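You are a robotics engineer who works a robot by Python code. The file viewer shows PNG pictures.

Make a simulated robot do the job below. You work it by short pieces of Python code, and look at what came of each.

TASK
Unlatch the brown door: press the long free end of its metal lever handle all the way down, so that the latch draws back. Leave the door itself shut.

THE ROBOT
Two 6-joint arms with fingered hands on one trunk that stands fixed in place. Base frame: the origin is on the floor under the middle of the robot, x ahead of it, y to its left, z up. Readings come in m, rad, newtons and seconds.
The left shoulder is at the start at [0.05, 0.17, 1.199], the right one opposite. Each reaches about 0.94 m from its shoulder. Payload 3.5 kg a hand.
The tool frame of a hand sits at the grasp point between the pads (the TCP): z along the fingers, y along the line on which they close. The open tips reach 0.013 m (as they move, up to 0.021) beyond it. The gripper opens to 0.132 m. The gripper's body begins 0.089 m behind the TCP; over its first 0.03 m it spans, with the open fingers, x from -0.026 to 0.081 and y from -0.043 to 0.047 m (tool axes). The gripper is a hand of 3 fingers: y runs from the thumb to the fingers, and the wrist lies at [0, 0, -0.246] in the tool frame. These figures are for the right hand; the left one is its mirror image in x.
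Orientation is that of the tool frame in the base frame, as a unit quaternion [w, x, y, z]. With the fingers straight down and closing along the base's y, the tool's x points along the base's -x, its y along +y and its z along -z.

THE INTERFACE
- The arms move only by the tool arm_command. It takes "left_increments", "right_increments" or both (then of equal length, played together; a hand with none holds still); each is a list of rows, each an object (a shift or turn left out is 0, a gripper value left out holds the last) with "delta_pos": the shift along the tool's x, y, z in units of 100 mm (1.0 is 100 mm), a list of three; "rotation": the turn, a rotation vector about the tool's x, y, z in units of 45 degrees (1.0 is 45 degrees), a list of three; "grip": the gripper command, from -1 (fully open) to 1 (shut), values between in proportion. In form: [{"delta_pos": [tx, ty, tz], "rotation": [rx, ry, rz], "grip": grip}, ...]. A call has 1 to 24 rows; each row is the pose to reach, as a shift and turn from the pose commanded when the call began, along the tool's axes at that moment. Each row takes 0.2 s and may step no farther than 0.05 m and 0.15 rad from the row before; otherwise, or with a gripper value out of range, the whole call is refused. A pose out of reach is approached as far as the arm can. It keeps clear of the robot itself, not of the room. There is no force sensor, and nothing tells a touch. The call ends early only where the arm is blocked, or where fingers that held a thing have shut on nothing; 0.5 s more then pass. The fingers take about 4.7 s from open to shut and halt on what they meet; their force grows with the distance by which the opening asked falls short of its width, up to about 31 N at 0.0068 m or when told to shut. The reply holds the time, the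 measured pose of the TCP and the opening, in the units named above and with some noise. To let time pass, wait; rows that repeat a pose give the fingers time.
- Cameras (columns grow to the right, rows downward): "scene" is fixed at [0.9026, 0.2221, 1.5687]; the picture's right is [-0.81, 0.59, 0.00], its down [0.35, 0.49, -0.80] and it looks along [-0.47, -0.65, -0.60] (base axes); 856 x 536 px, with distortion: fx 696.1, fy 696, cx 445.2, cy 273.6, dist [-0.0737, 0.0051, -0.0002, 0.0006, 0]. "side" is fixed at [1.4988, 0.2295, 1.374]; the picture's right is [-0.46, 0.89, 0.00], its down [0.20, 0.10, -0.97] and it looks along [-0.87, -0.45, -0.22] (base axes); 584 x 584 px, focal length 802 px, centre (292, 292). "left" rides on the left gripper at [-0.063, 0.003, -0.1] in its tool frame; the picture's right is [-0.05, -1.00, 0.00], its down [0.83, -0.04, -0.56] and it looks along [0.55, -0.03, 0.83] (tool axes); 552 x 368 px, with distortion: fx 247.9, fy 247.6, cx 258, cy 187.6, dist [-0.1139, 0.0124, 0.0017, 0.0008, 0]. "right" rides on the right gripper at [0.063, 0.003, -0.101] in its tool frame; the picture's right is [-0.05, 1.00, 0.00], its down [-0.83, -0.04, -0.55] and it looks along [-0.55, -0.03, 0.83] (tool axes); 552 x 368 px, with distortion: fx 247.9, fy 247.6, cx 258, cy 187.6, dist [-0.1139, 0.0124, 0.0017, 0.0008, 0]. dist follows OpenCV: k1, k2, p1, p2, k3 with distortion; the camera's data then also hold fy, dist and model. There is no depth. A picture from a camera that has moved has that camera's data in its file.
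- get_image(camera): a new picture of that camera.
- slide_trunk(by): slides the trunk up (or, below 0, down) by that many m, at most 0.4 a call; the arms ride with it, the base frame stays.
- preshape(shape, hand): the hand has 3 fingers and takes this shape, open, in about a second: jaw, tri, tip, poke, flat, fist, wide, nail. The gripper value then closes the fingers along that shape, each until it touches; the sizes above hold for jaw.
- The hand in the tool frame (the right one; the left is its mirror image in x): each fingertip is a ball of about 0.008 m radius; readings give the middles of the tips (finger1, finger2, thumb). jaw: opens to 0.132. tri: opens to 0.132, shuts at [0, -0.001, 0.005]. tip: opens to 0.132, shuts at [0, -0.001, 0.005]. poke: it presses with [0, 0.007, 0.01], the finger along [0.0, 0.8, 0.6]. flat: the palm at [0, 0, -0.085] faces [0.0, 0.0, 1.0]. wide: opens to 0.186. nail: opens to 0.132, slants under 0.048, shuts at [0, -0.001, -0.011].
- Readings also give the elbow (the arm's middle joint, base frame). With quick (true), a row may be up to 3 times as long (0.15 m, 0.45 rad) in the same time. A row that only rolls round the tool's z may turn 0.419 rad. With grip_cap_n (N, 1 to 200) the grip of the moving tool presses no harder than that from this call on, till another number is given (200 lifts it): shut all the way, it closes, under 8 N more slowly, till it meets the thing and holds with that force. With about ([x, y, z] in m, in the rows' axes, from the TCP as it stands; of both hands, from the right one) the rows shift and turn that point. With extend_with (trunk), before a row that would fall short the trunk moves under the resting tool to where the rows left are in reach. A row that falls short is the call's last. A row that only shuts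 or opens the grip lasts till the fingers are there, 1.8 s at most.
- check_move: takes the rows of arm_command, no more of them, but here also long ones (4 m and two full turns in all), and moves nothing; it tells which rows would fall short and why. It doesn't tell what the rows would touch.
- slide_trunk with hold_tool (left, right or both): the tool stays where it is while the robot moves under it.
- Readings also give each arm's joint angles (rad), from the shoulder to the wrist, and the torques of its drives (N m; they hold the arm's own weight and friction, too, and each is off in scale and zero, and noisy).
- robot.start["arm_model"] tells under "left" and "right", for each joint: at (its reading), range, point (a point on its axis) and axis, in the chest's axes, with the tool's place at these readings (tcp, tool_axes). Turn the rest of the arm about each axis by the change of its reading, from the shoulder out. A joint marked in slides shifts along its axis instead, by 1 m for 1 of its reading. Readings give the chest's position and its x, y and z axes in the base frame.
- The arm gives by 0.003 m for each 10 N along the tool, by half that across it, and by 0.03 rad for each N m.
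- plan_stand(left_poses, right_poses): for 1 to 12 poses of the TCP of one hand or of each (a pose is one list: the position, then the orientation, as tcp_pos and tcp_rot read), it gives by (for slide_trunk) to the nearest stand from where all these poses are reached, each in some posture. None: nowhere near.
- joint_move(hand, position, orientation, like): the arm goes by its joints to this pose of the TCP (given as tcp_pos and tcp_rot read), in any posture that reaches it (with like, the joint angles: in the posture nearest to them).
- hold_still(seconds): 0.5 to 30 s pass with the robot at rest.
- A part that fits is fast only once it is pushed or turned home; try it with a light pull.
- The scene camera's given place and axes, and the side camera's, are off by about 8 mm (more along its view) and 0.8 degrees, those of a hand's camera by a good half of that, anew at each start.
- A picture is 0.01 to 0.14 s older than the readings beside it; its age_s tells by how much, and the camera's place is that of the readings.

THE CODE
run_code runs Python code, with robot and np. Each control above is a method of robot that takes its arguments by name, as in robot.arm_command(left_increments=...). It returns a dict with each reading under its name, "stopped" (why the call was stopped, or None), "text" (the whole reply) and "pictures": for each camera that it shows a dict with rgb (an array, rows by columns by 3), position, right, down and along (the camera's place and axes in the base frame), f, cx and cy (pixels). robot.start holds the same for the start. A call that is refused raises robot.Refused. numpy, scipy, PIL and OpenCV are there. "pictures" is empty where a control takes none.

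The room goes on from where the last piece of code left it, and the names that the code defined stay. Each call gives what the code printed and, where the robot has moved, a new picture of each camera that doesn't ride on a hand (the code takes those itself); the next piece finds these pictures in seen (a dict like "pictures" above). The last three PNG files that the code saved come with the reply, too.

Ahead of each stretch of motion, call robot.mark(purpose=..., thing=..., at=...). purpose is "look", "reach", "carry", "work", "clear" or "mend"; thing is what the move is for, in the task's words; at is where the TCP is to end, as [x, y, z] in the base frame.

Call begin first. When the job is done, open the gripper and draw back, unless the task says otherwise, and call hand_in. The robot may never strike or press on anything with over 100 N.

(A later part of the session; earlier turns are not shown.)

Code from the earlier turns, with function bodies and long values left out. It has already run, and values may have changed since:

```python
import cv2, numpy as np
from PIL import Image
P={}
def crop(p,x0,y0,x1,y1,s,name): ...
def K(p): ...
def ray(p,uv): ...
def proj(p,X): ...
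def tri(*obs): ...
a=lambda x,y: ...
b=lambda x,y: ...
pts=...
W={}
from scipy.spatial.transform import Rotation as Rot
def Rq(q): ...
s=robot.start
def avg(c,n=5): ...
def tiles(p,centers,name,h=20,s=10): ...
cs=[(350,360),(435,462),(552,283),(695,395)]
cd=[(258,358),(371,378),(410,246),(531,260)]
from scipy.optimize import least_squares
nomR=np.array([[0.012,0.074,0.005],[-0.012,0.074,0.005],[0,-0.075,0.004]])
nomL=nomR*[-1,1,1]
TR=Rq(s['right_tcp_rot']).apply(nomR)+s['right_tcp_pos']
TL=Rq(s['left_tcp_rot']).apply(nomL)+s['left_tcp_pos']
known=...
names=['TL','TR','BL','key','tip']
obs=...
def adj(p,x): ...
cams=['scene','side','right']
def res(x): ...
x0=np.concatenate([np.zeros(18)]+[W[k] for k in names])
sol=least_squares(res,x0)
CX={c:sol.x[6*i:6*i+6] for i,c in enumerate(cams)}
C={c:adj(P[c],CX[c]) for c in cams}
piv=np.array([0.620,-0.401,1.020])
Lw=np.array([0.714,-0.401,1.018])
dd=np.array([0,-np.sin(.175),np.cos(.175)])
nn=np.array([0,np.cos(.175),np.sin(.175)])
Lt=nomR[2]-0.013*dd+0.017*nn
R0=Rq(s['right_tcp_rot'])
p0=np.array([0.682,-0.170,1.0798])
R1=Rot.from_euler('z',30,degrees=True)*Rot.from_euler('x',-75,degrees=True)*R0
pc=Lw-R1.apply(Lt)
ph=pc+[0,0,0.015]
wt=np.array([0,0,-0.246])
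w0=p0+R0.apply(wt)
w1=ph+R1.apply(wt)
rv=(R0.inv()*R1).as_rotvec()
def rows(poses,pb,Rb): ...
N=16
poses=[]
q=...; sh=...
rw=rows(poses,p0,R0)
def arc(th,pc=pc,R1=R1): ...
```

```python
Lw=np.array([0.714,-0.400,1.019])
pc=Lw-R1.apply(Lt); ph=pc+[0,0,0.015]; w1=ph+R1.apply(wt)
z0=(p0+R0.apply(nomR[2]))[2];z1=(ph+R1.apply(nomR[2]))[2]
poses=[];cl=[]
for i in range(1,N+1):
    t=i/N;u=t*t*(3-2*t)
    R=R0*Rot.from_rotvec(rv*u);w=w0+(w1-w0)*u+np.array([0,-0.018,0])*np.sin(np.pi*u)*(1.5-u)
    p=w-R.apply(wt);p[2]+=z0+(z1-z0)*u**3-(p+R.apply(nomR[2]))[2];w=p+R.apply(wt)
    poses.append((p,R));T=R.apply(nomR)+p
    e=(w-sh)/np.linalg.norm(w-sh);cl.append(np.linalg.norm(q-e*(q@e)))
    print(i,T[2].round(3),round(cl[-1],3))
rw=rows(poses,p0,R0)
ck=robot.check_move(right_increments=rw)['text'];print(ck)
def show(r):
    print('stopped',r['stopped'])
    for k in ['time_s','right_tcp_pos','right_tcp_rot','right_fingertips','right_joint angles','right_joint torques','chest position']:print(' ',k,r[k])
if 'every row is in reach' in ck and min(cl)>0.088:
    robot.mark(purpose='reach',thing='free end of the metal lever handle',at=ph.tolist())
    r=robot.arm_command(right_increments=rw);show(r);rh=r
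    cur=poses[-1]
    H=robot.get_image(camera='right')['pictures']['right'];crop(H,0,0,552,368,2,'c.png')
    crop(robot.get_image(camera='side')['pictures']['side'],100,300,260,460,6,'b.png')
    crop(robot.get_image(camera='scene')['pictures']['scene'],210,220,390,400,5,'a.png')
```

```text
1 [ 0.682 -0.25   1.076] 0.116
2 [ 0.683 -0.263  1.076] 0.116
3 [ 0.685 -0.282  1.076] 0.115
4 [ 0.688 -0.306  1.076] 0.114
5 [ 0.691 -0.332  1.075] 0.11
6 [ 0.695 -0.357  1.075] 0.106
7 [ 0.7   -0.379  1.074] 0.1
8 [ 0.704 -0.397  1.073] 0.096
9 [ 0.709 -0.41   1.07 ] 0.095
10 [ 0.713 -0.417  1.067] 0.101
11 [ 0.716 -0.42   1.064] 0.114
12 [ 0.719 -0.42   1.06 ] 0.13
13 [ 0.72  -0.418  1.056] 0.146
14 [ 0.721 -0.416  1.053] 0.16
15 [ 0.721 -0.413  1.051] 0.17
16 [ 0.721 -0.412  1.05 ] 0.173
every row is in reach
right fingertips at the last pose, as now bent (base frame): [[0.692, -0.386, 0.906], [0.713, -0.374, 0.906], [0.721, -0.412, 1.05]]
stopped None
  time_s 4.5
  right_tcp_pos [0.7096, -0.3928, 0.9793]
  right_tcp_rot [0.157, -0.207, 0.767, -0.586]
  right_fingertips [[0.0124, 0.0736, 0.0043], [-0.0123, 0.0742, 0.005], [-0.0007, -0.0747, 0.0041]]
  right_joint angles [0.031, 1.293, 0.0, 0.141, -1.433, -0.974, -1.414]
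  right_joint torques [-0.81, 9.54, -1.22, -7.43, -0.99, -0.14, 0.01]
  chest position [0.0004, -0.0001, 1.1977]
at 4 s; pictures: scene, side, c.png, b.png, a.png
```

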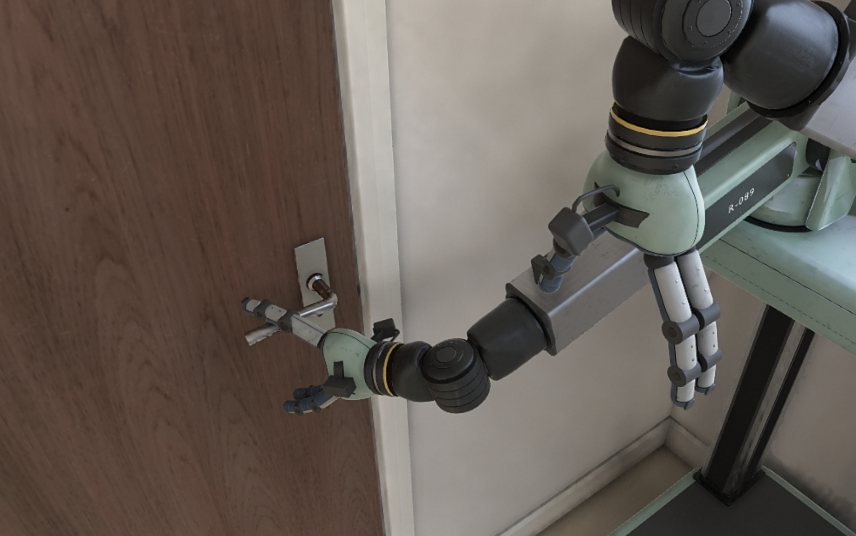

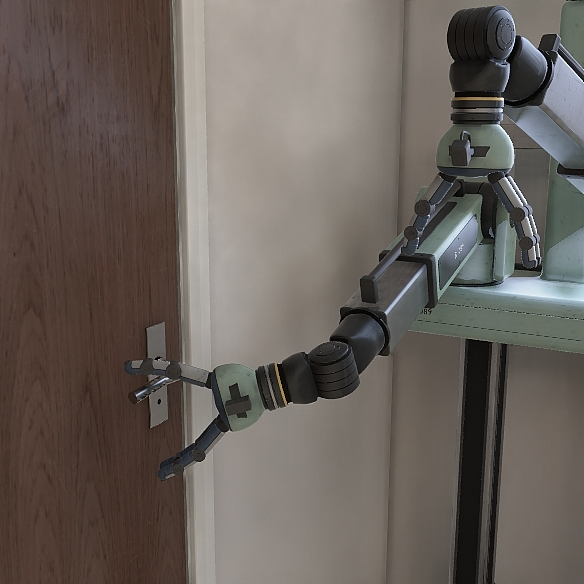

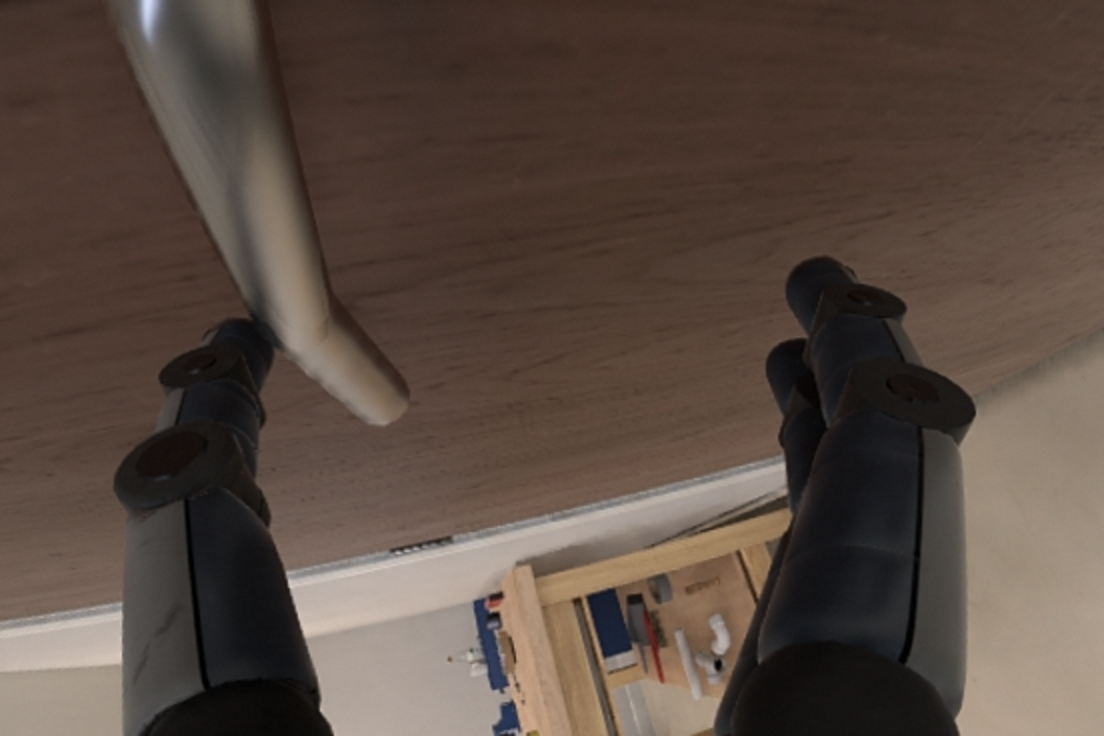

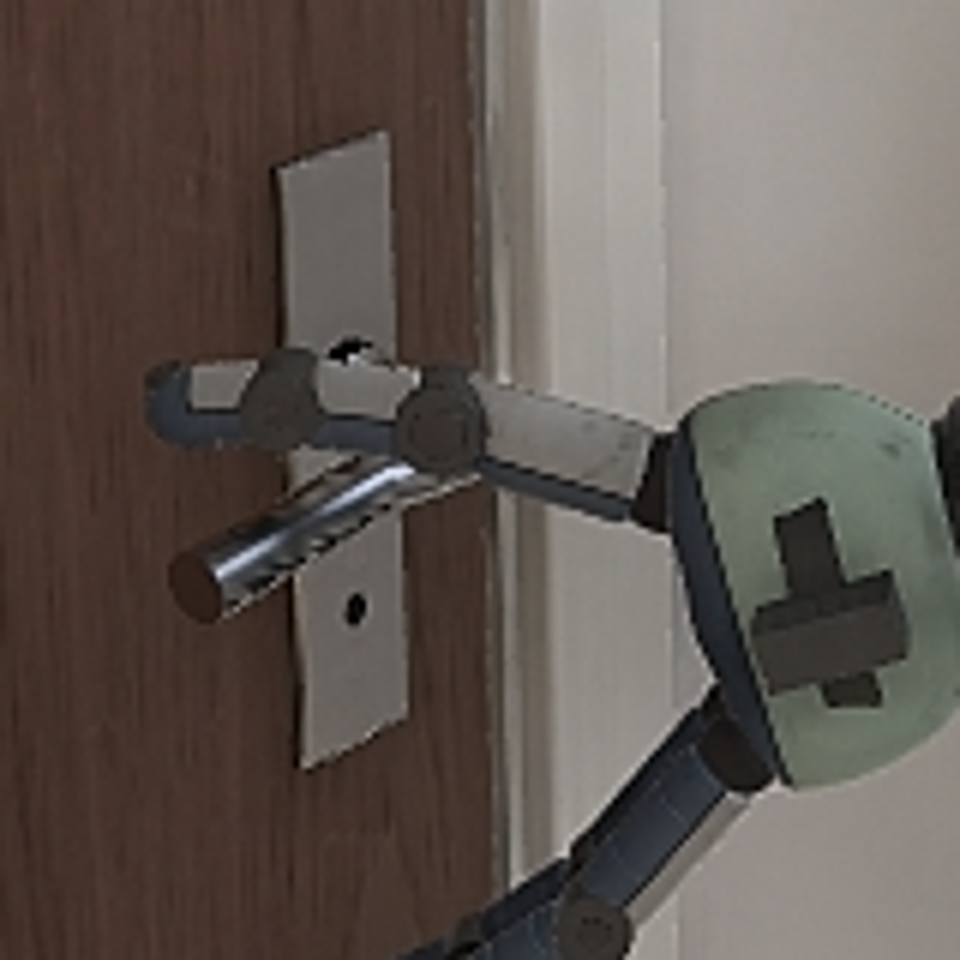

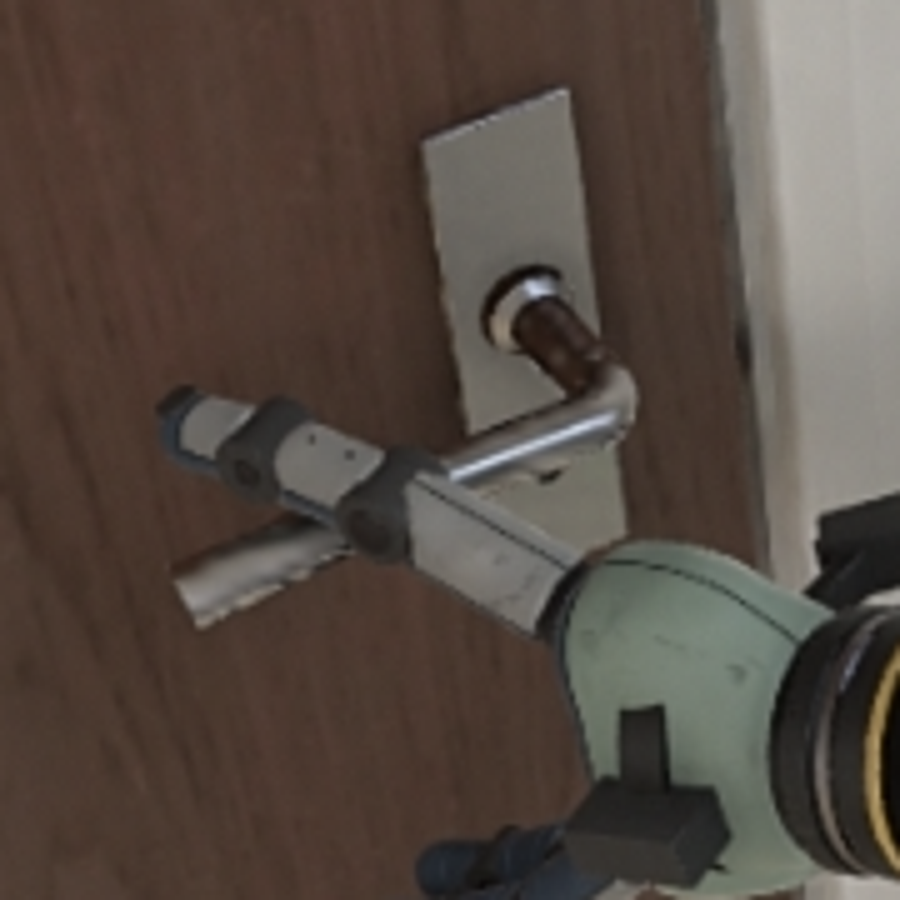

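```python
def arc(th):
    Q=Rot.from_euler('y',th,degrees=True);return piv+Q.apply(pc-piv),Q*R1
def go(poses):
    global cur
    r=robot.arm_command(right_increments=rows(poses,*cur));cur=poses[-1];show(r);return r
def look():
    global H,S1,S2
    H=robot.get_image(camera='right')['pictures']['right'];crop(H,0,0,552,368,2,'c.png')
    S2=robot.get_image(camera='side')['pictures']['side'];crop(S2,100,310,260,490,6,'b.png')
    S1=robot.get_image(camera='scene')['pictures']['scene'];crop(S1,210,220,390,420,5,'a.png')
H0=H
robot.mark(purpose='work',thing='press the free end of the lever handle down',at=arc(28)[0].tolist())
r=go([(pc+[0,0,0.009],R1),(pc+[0,0,0.002],R1)]+[arc(t) for t in (3,7,11.5,16,20.5,25,28)])
look()
```

```text
stopped None
  time_s 6.7
  right_tcp_pos [0.6736, -0.3912, 0.9288]
  right_tcp_rot [-0.031, -0.342, 0.781, -0.522]
  right_fingertips [[0.0124, 0.0736, 0.0043], [-0.0123, 0.0742, 0.005], [-0.0007, -0.0747, 0.0041]]
  right_joint angles [0.028, 1.292, 0.0, 0.148, -1.178, -1.112, -1.946]
  right_joint torques [-0.56, 7.05, -1.75, -8.05, -0.14, -0.37, -0.14]
  chest position [0.0004, 0.0, 1.1977]
at 7 s; pictures: scene, side, c.png, b.png, a.png
```

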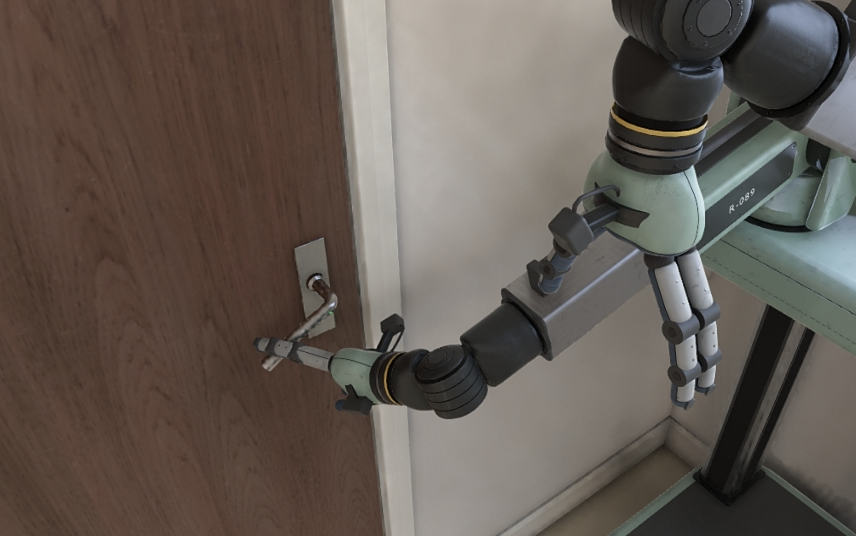

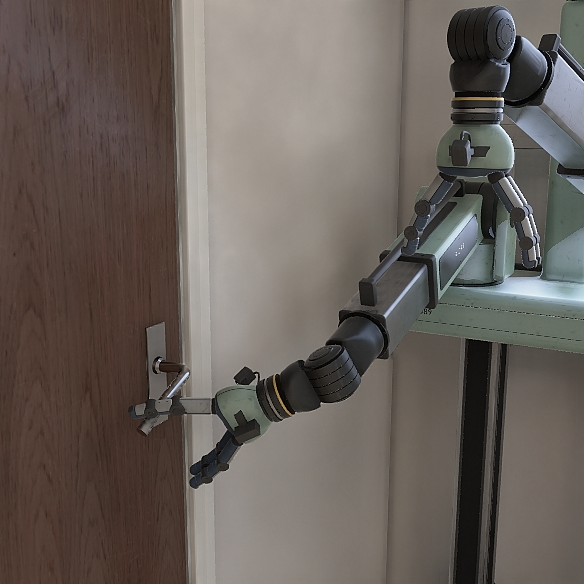

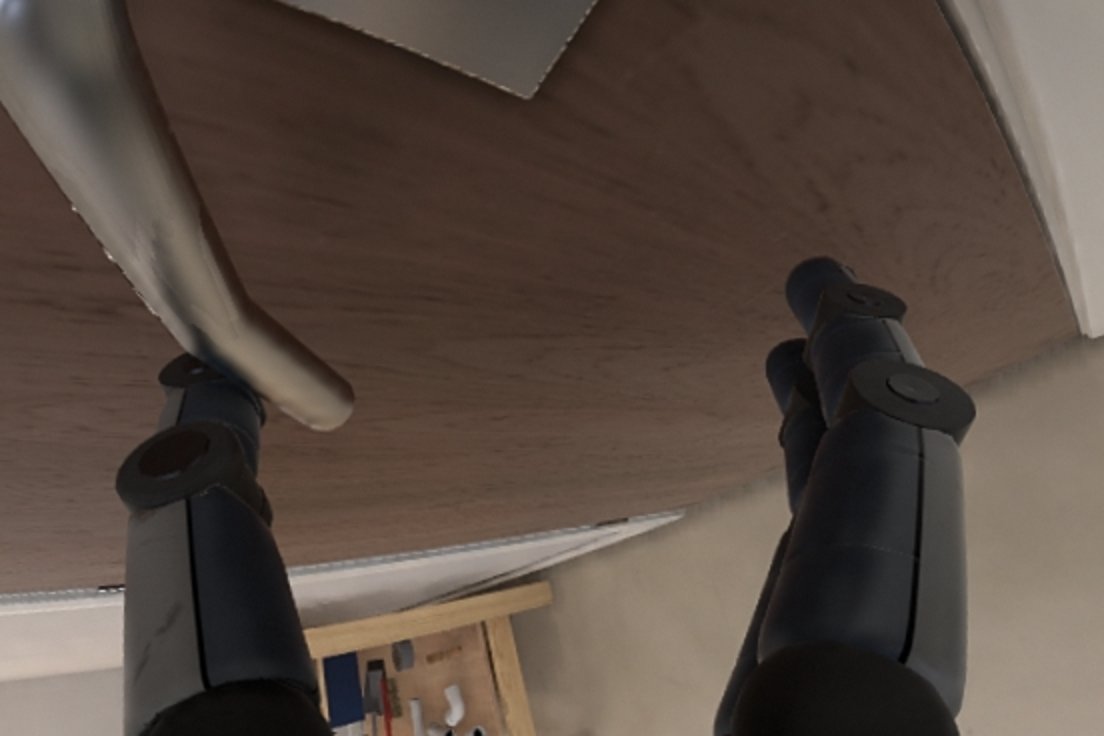

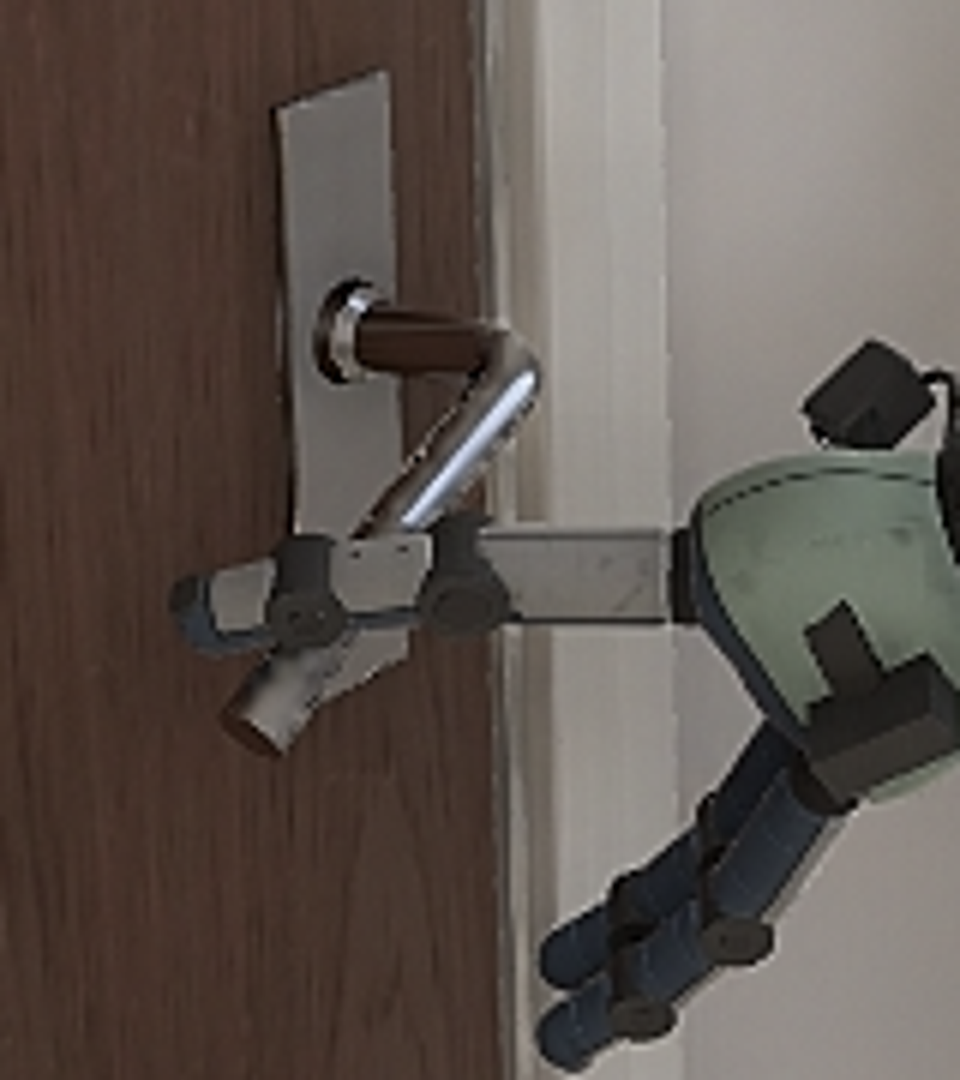

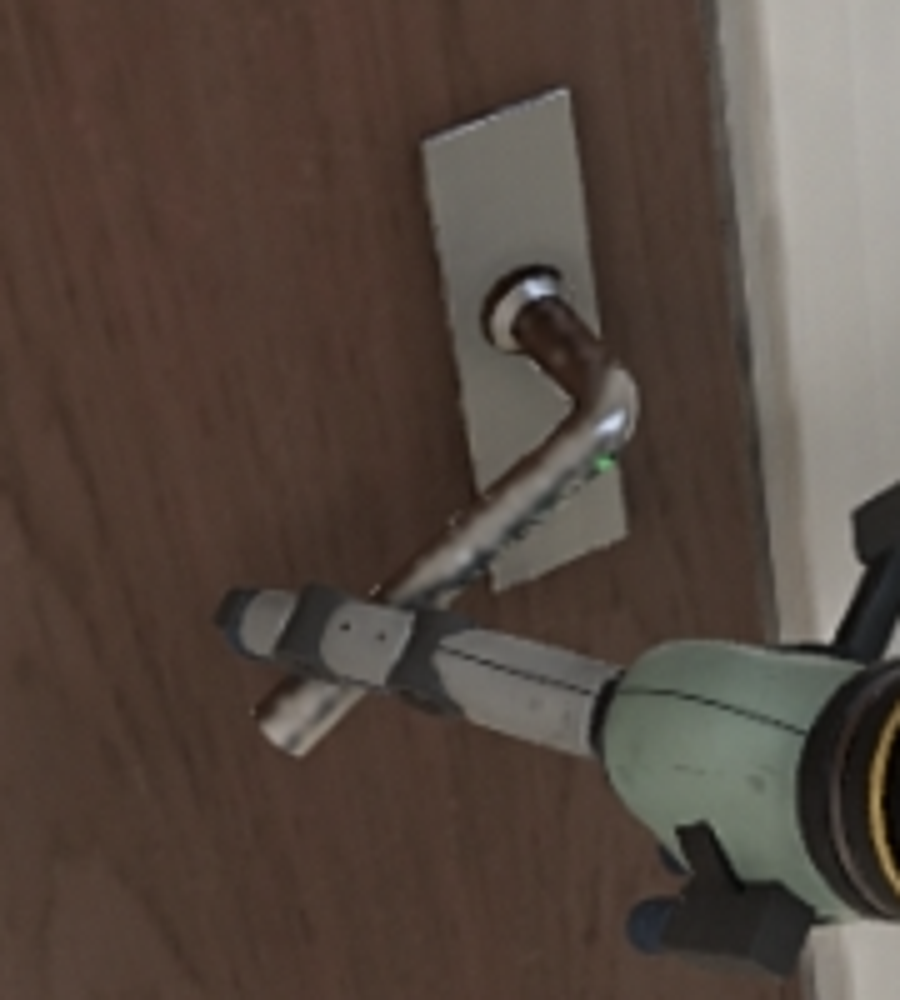

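```python
th=28
robot.mark(purpose='work',thing='press the lever handle all the way down to its stop',at=arc(46)[0].tolist())
while th<58:
    r=go([arc(th+3),arc(th+6)]);th+=6
    tq=r['right_joint torques'];print(th,'err',(np.array(r['right_tcp_pos'])-cur[0]).round(4))
    if r['stopped'] or tq[4]>1.0 or tq[1]<3.5 or abs(tq[5])>1.6: break
look()
```

```text
stopped None
  time_s 7.5
  right_tcp_pos [0.663, -0.3909, 0.9244]
  right_tcp_rot [-0.072, -0.371, 0.777, -0.503]
  right_fingertips [[0.0124, 0.0736, 0.0043], [-0.0123, 0.0742, 0.005], [-0.0007, -0.0747, 0.0041]]
  right_joint angles [0.028, 1.297, 0.0, 0.15, -1.131, -1.154, -2.063]
  right_joint torques [-0.28, 7.69, -1.14, -8.71, -0.11, -0.37, -0.07]
  chest position [0.0004, -0.0001, 1.1977]
34 err [0.0004 0.0014 0.0014]
stopped None
  time_s 8.4
  right_tcp_pos [0.6525, -0.3911, 0.9212]
  right_tcp_rot [-0.113, -0.396, 0.773, -0.483]
  right_fingertips [[0.0124, 0.0736, 0.0043], [-0.0123, 0.0742, 0.005], [0.0005, -0.0755, 0.0039]]
  right_joint angles [0.026, 1.3, 0.0, 0.154, -1.094, -1.208, -2.168]
  right_joint torques [0.1, 7.4, -1.3, -9.77, -0.18, -0.61, -0.01]
  chest position [0.0004, 0.0001, 1.1977]
40 err [0.0003 0.0012 0.0021]
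stopped None
  time_s 9.4
  right_tcp_pos [0.644, -0.3915, 0.9199]
  right_tcp_rot [-0.151, -0.419, 0.767, -0.463]
  right_fingertips [[0.0124, 0.0736, 0.0043], [-0.0123, 0.0742, 0.005], [0.0002, -0.0798, 0.0019]]
  right_joint angles [0.028, 1.309, 0.0, 0.155, -1.065, -1.257, -2.265]
  right_joint torques [0.18, 4.52, -1.02, -13.36, 1.33, -1.4, -0.23]
  chest position [0.0006, 0.0002, 1.1978]
46 err [0.0025 0.0008 0.0037]
at 9 s; pictures: scene, side, c.png, b.png, a.png
```

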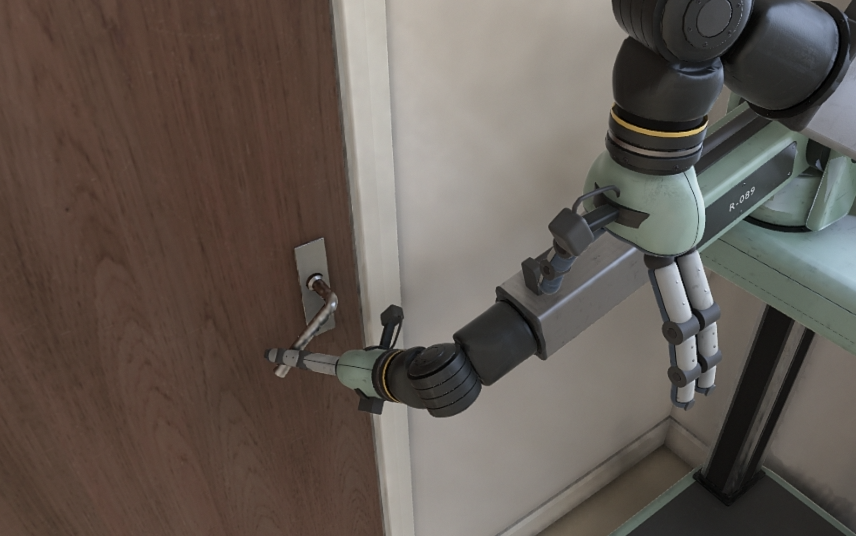

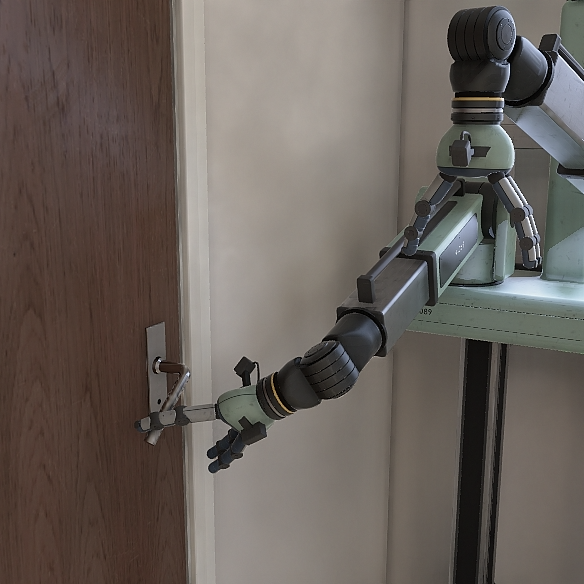

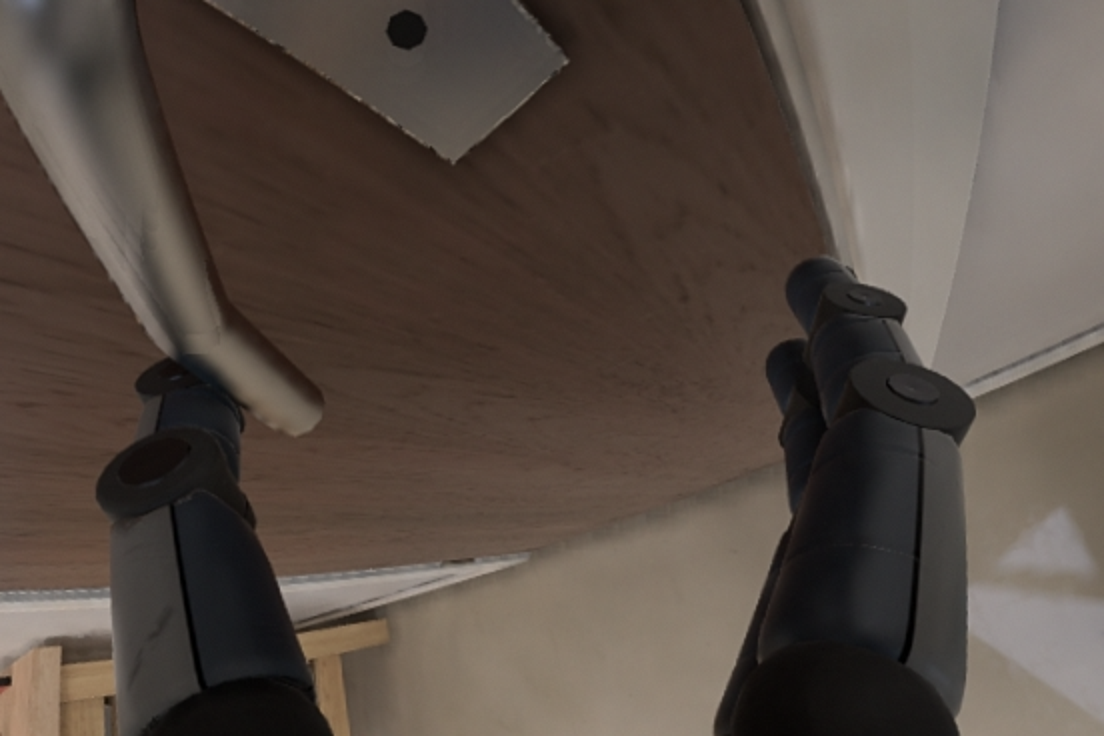

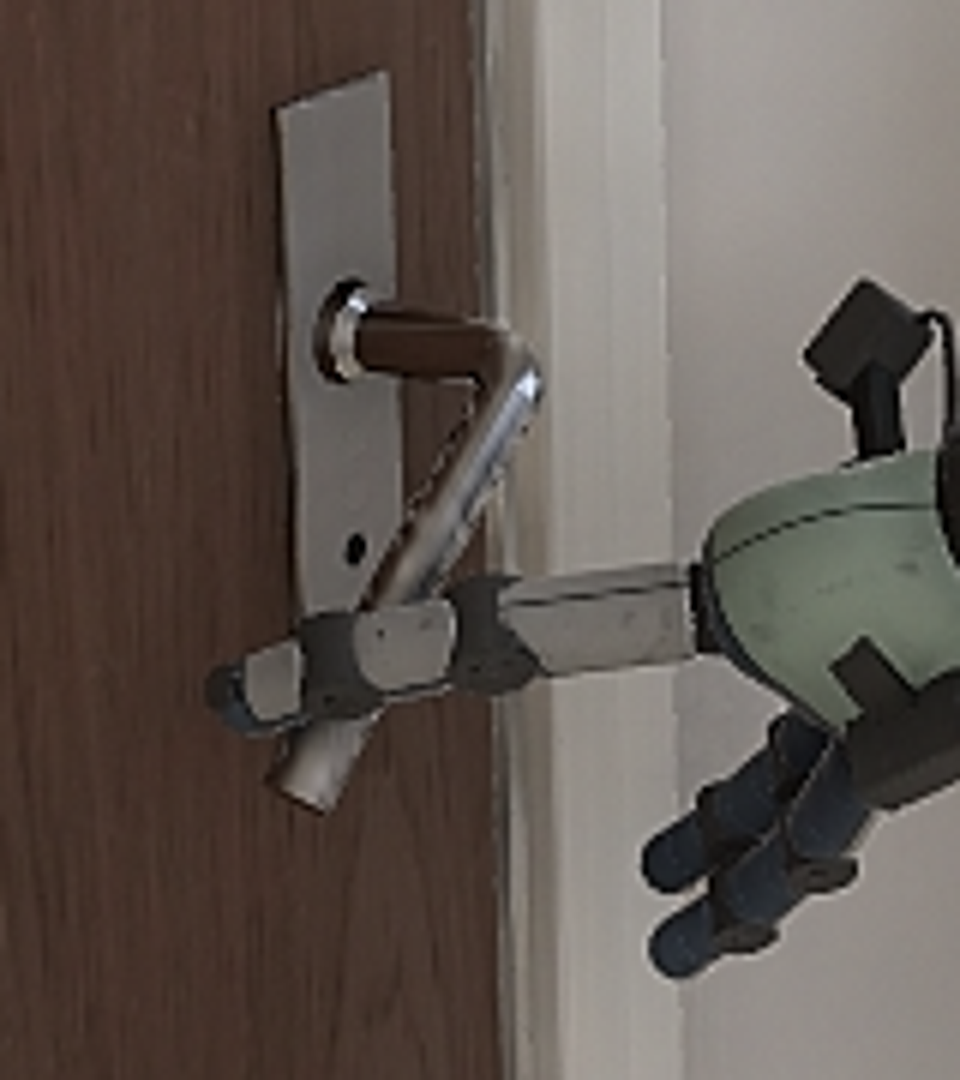

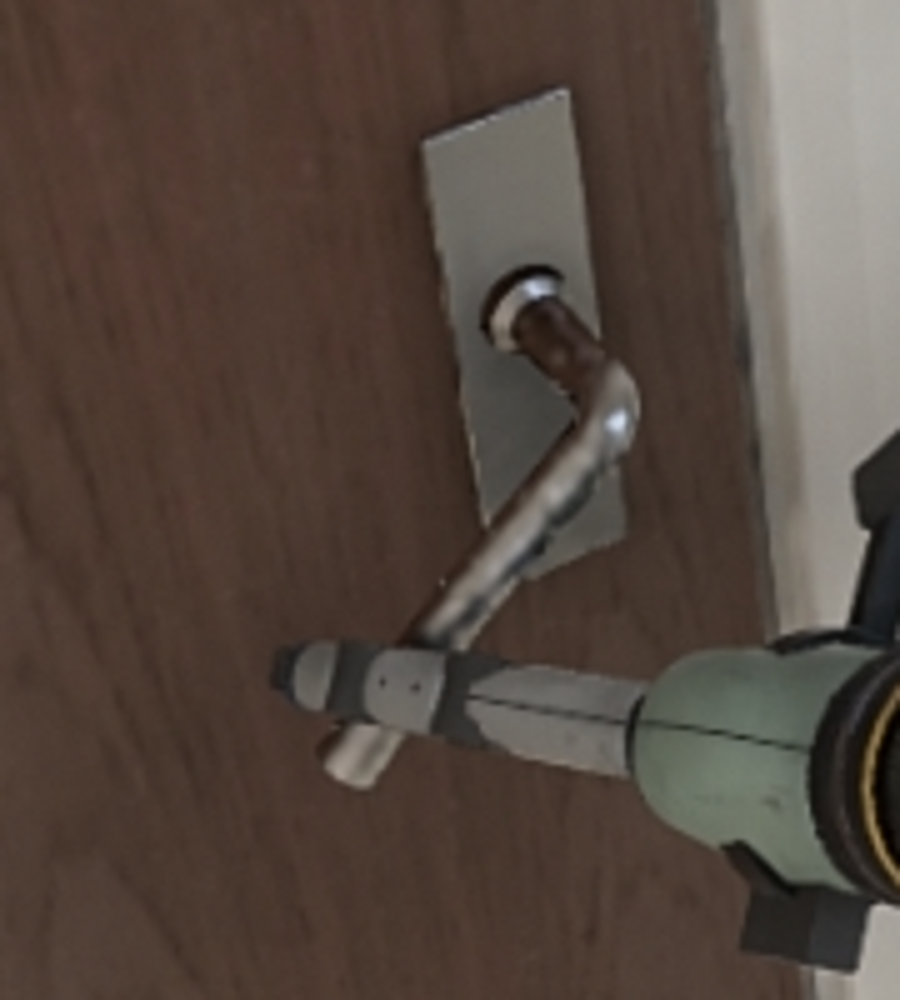

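```python
def ang(X): return np.degrees(np.arctan2(piv[2]-X[2],X[0]-piv[0])-np.arctan2(piv[2]-W['tip'][2],W['tip'][0]-piv[0]))
for u,v in [((276,738),(250,733)),((346,768),(298,796))]:
    X,e=tri((C['scene'],(210+u[0]/5-.5,220+u[1]/5-.5)),(C['side'],(100+v[0]/6-.5,310+v[1]/6-.5)));print(X.round(4),e,ang(X))
A1,A2=S1,S2
r=go([arc(48),arc(50)]);th=50
print('err',(np.array(r['right_tcp_pos'])-cur[0]).round(4))
look()
def cr(p,box,s): 
    im=Image.fromarray(p['rgb']).crop(box);return np.array(im.resize((im.width*s,im.height*s),Image.BICUBIC))
Image.fromarray(np.hstack([cr(A1,(255,270,345,390),8),cr(S1,(255,270,345,390),8)])).save('a.png')
Image.fromarray(np.hstack([cr(A2,(125,350,205,455),9),cr(S2,(125,350,205,455),9)])).save('b.png')
```

```text
[ 0.7224 -0.399   0.9647] [0.0003, 0.0003] 26.481373267783063
[ 0.7065 -0.3994  0.9442] [0.0001, 0.0001] 39.35513649039537
stopped None
  time_s 10.5
  right_tcp_pos [0.6397, -0.3897, 0.9219]
  right_tcp_rot [-0.175, -0.433, 0.761, -0.451]
  right_fingertips [[0.0124, 0.0736, 0.0043], [-0.0123, 0.0742, 0.005], [-0.0002, -0.0823, 0.0008]]
  right_joint angles [0.026, 1.316, 0.0, 0.157, -1.051, -1.292, -2.33]
  right_joint torques [1.55, -2.59, -1.42, -20.73, 3.87, -2.79, -0.33]
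  chest position [0.0006, -0.0009, 1.1991]
err [0.0055 0.0026 0.0069]
at 10 s; pictures: scene, side, c.png, a.png, b.png
```

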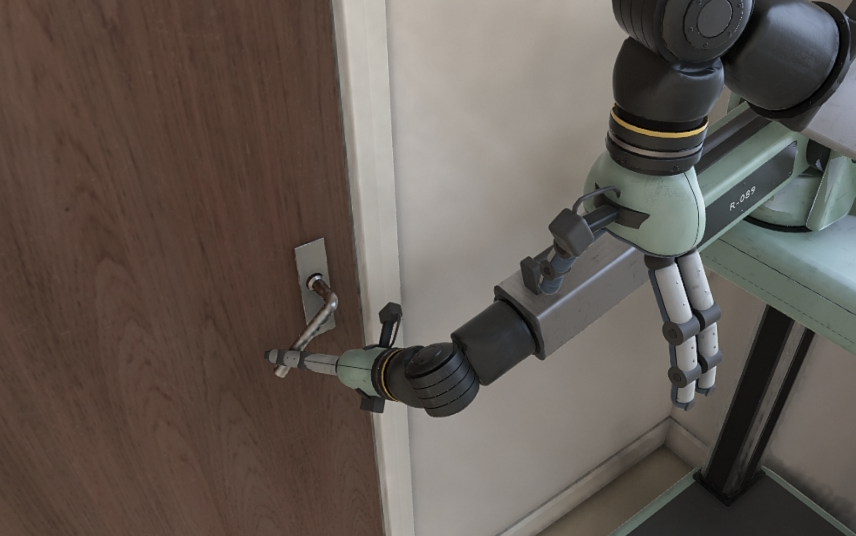

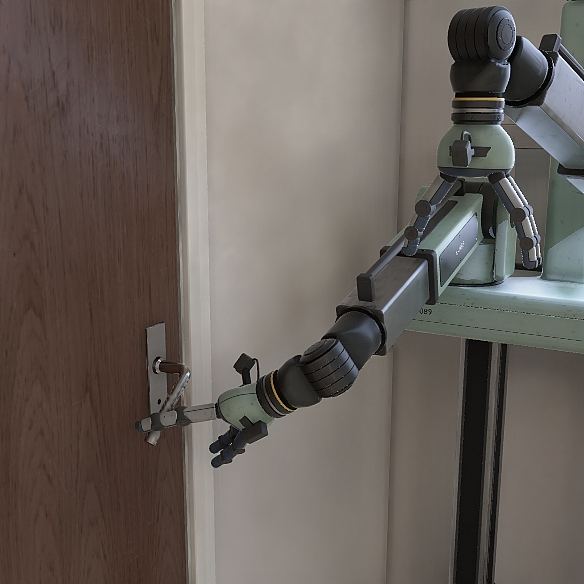

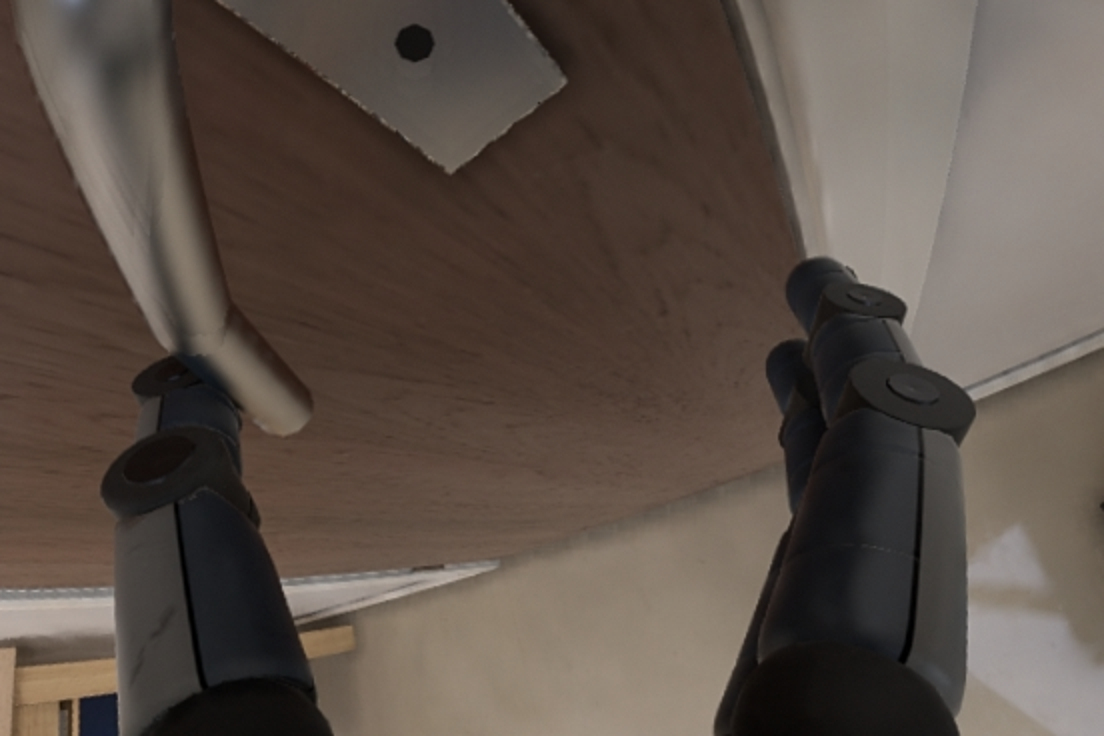

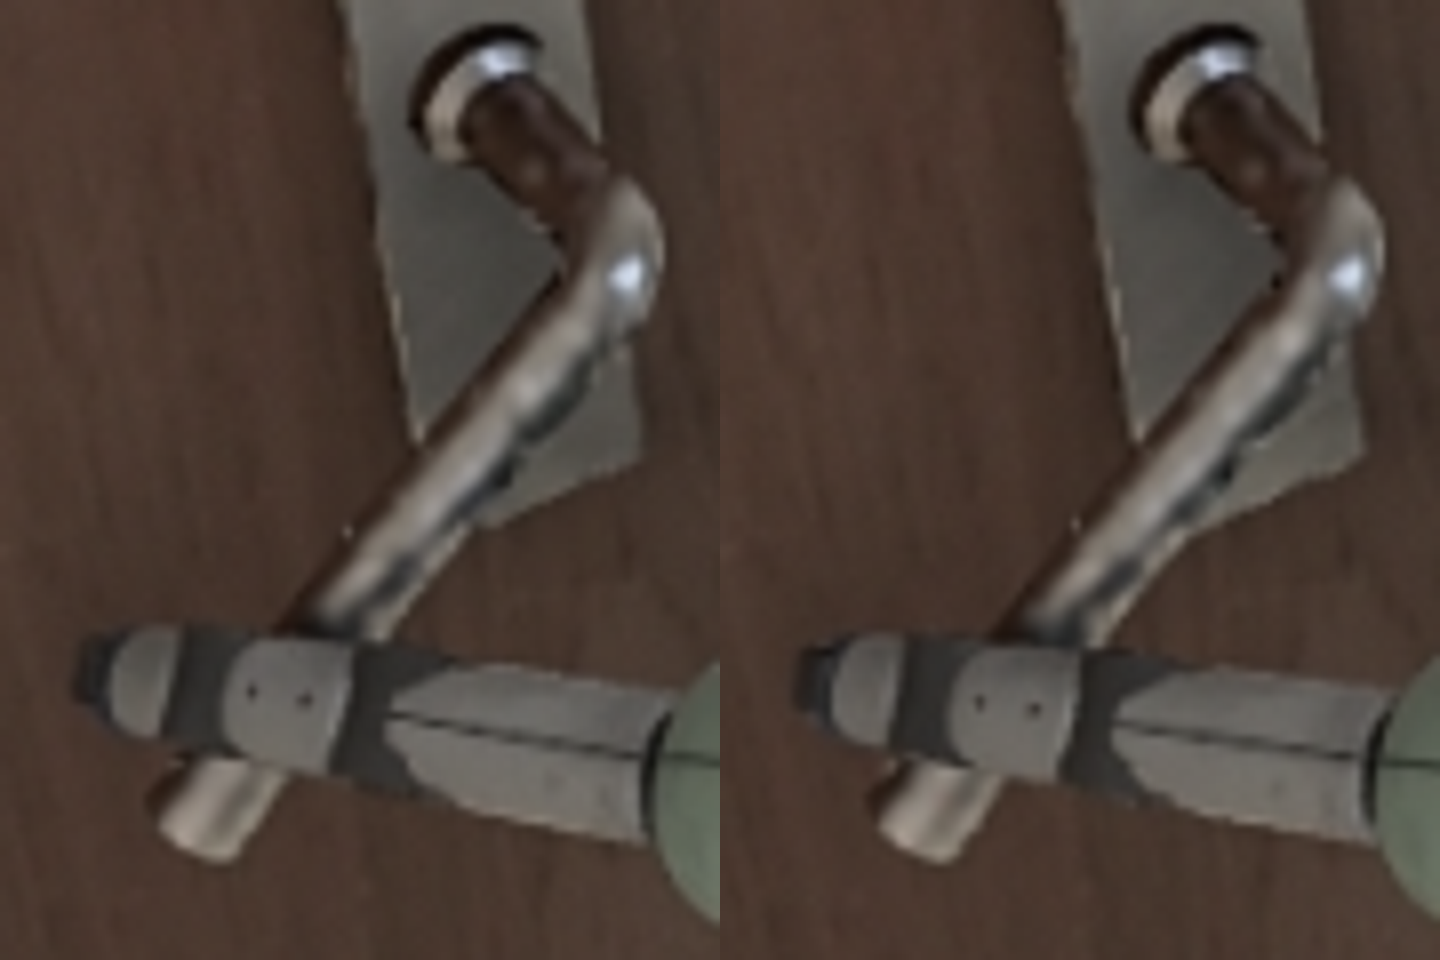

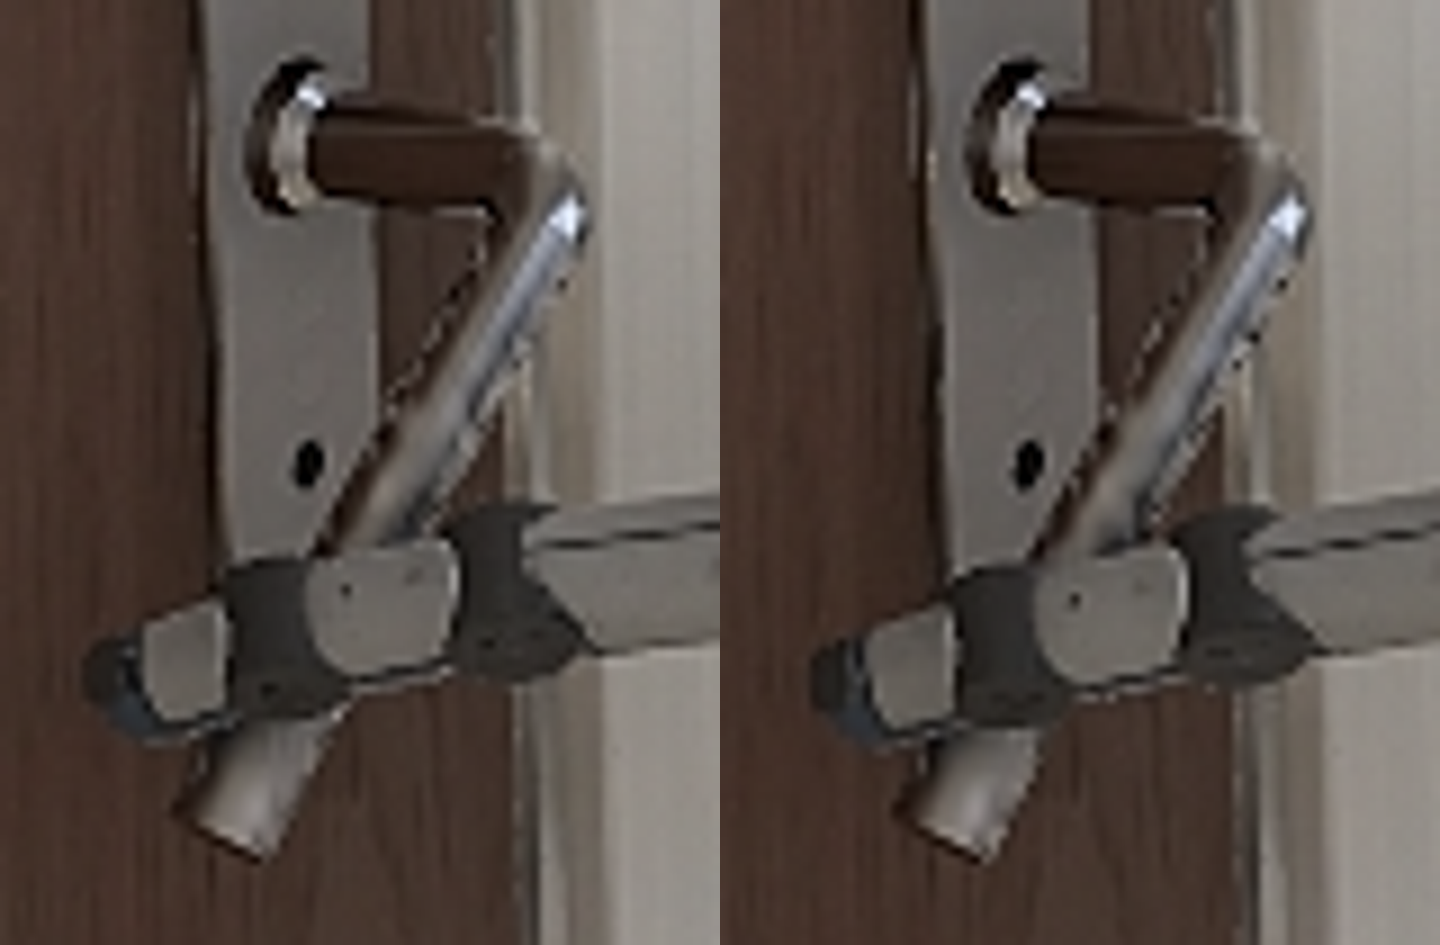

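```python
back=[arc(t) for t in (47,43,38,32,26,20,14,8,3)]+[(pc+np.array(d),R1) for d in ([0,0,.003],[0,0,.011],[0,.005,.017],[0,.02,.02],[0,.045,.02],[0,.072,.02],[0,.092,.02],[0,.10,.02])]
ck=robot.check_move(right_increments=rows(back,*cur))['text'];print(ck)
if 'every row is in reach' in ck:
    robot.mark(purpose='clear',thing='metal lever handle',at=back[-1][0].tolist())
    r=go(back)
    look()
    Image.fromarray(np.hstack([cr(P['scene'],(230,200,400,390),4),cr(S1,(230,200,400,390),4)])).save('a.png')
    Image.fromarray(np.hstack([cr(P['side'],(115,300,225,455),6),cr(S2,(115,300,225,455),6)])).save('b.png')
    g=lambda p,b:cv2.cvtColor(p['rgb'],cv2.COLOR_RGB2GRAY)[b[1]:b[3],b[0]:b[2]].astype(np.float32)
    print('door shift px',cv2.phaseCorrelate(g(P['side'],(110,290,174,354)),g(S2,(110,290,174,354))))
```

```text
every row is in reach
right fingertips at the last pose, as now bent (base frame): [[0.692, -0.286, 0.911], [0.713, -0.274, 0.911], [0.721, -0.311, 1.063]]
stopped None
  time_s 14.4
  right_tcp_pos [0.709, -0.2936, 0.9826]
  right_tcp_rot [0.157, -0.203, 0.768, -0.587]
  right_fingertips [[0.0124, 0.0736, 0.0043], [-0.0123, 0.0742, 0.005], [-0.0005, -0.0748, 0.006]]
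  right_joint angles [-0.155, 1.302, 0.0, 0.148, -1.396, -1.157, -1.386]
  right_joint torques [-0.91, 9.77, -1.23, -7.34, -0.91, -0.23, -0.06]
  chest position [0.0002, -0.0014, 1.1989]
door shift px ((0.10012039372191595, 0.032553789354984985), 0.9834459256380796)
at 14 s; pictures: scene, side, c.png, a.png, b.png
```

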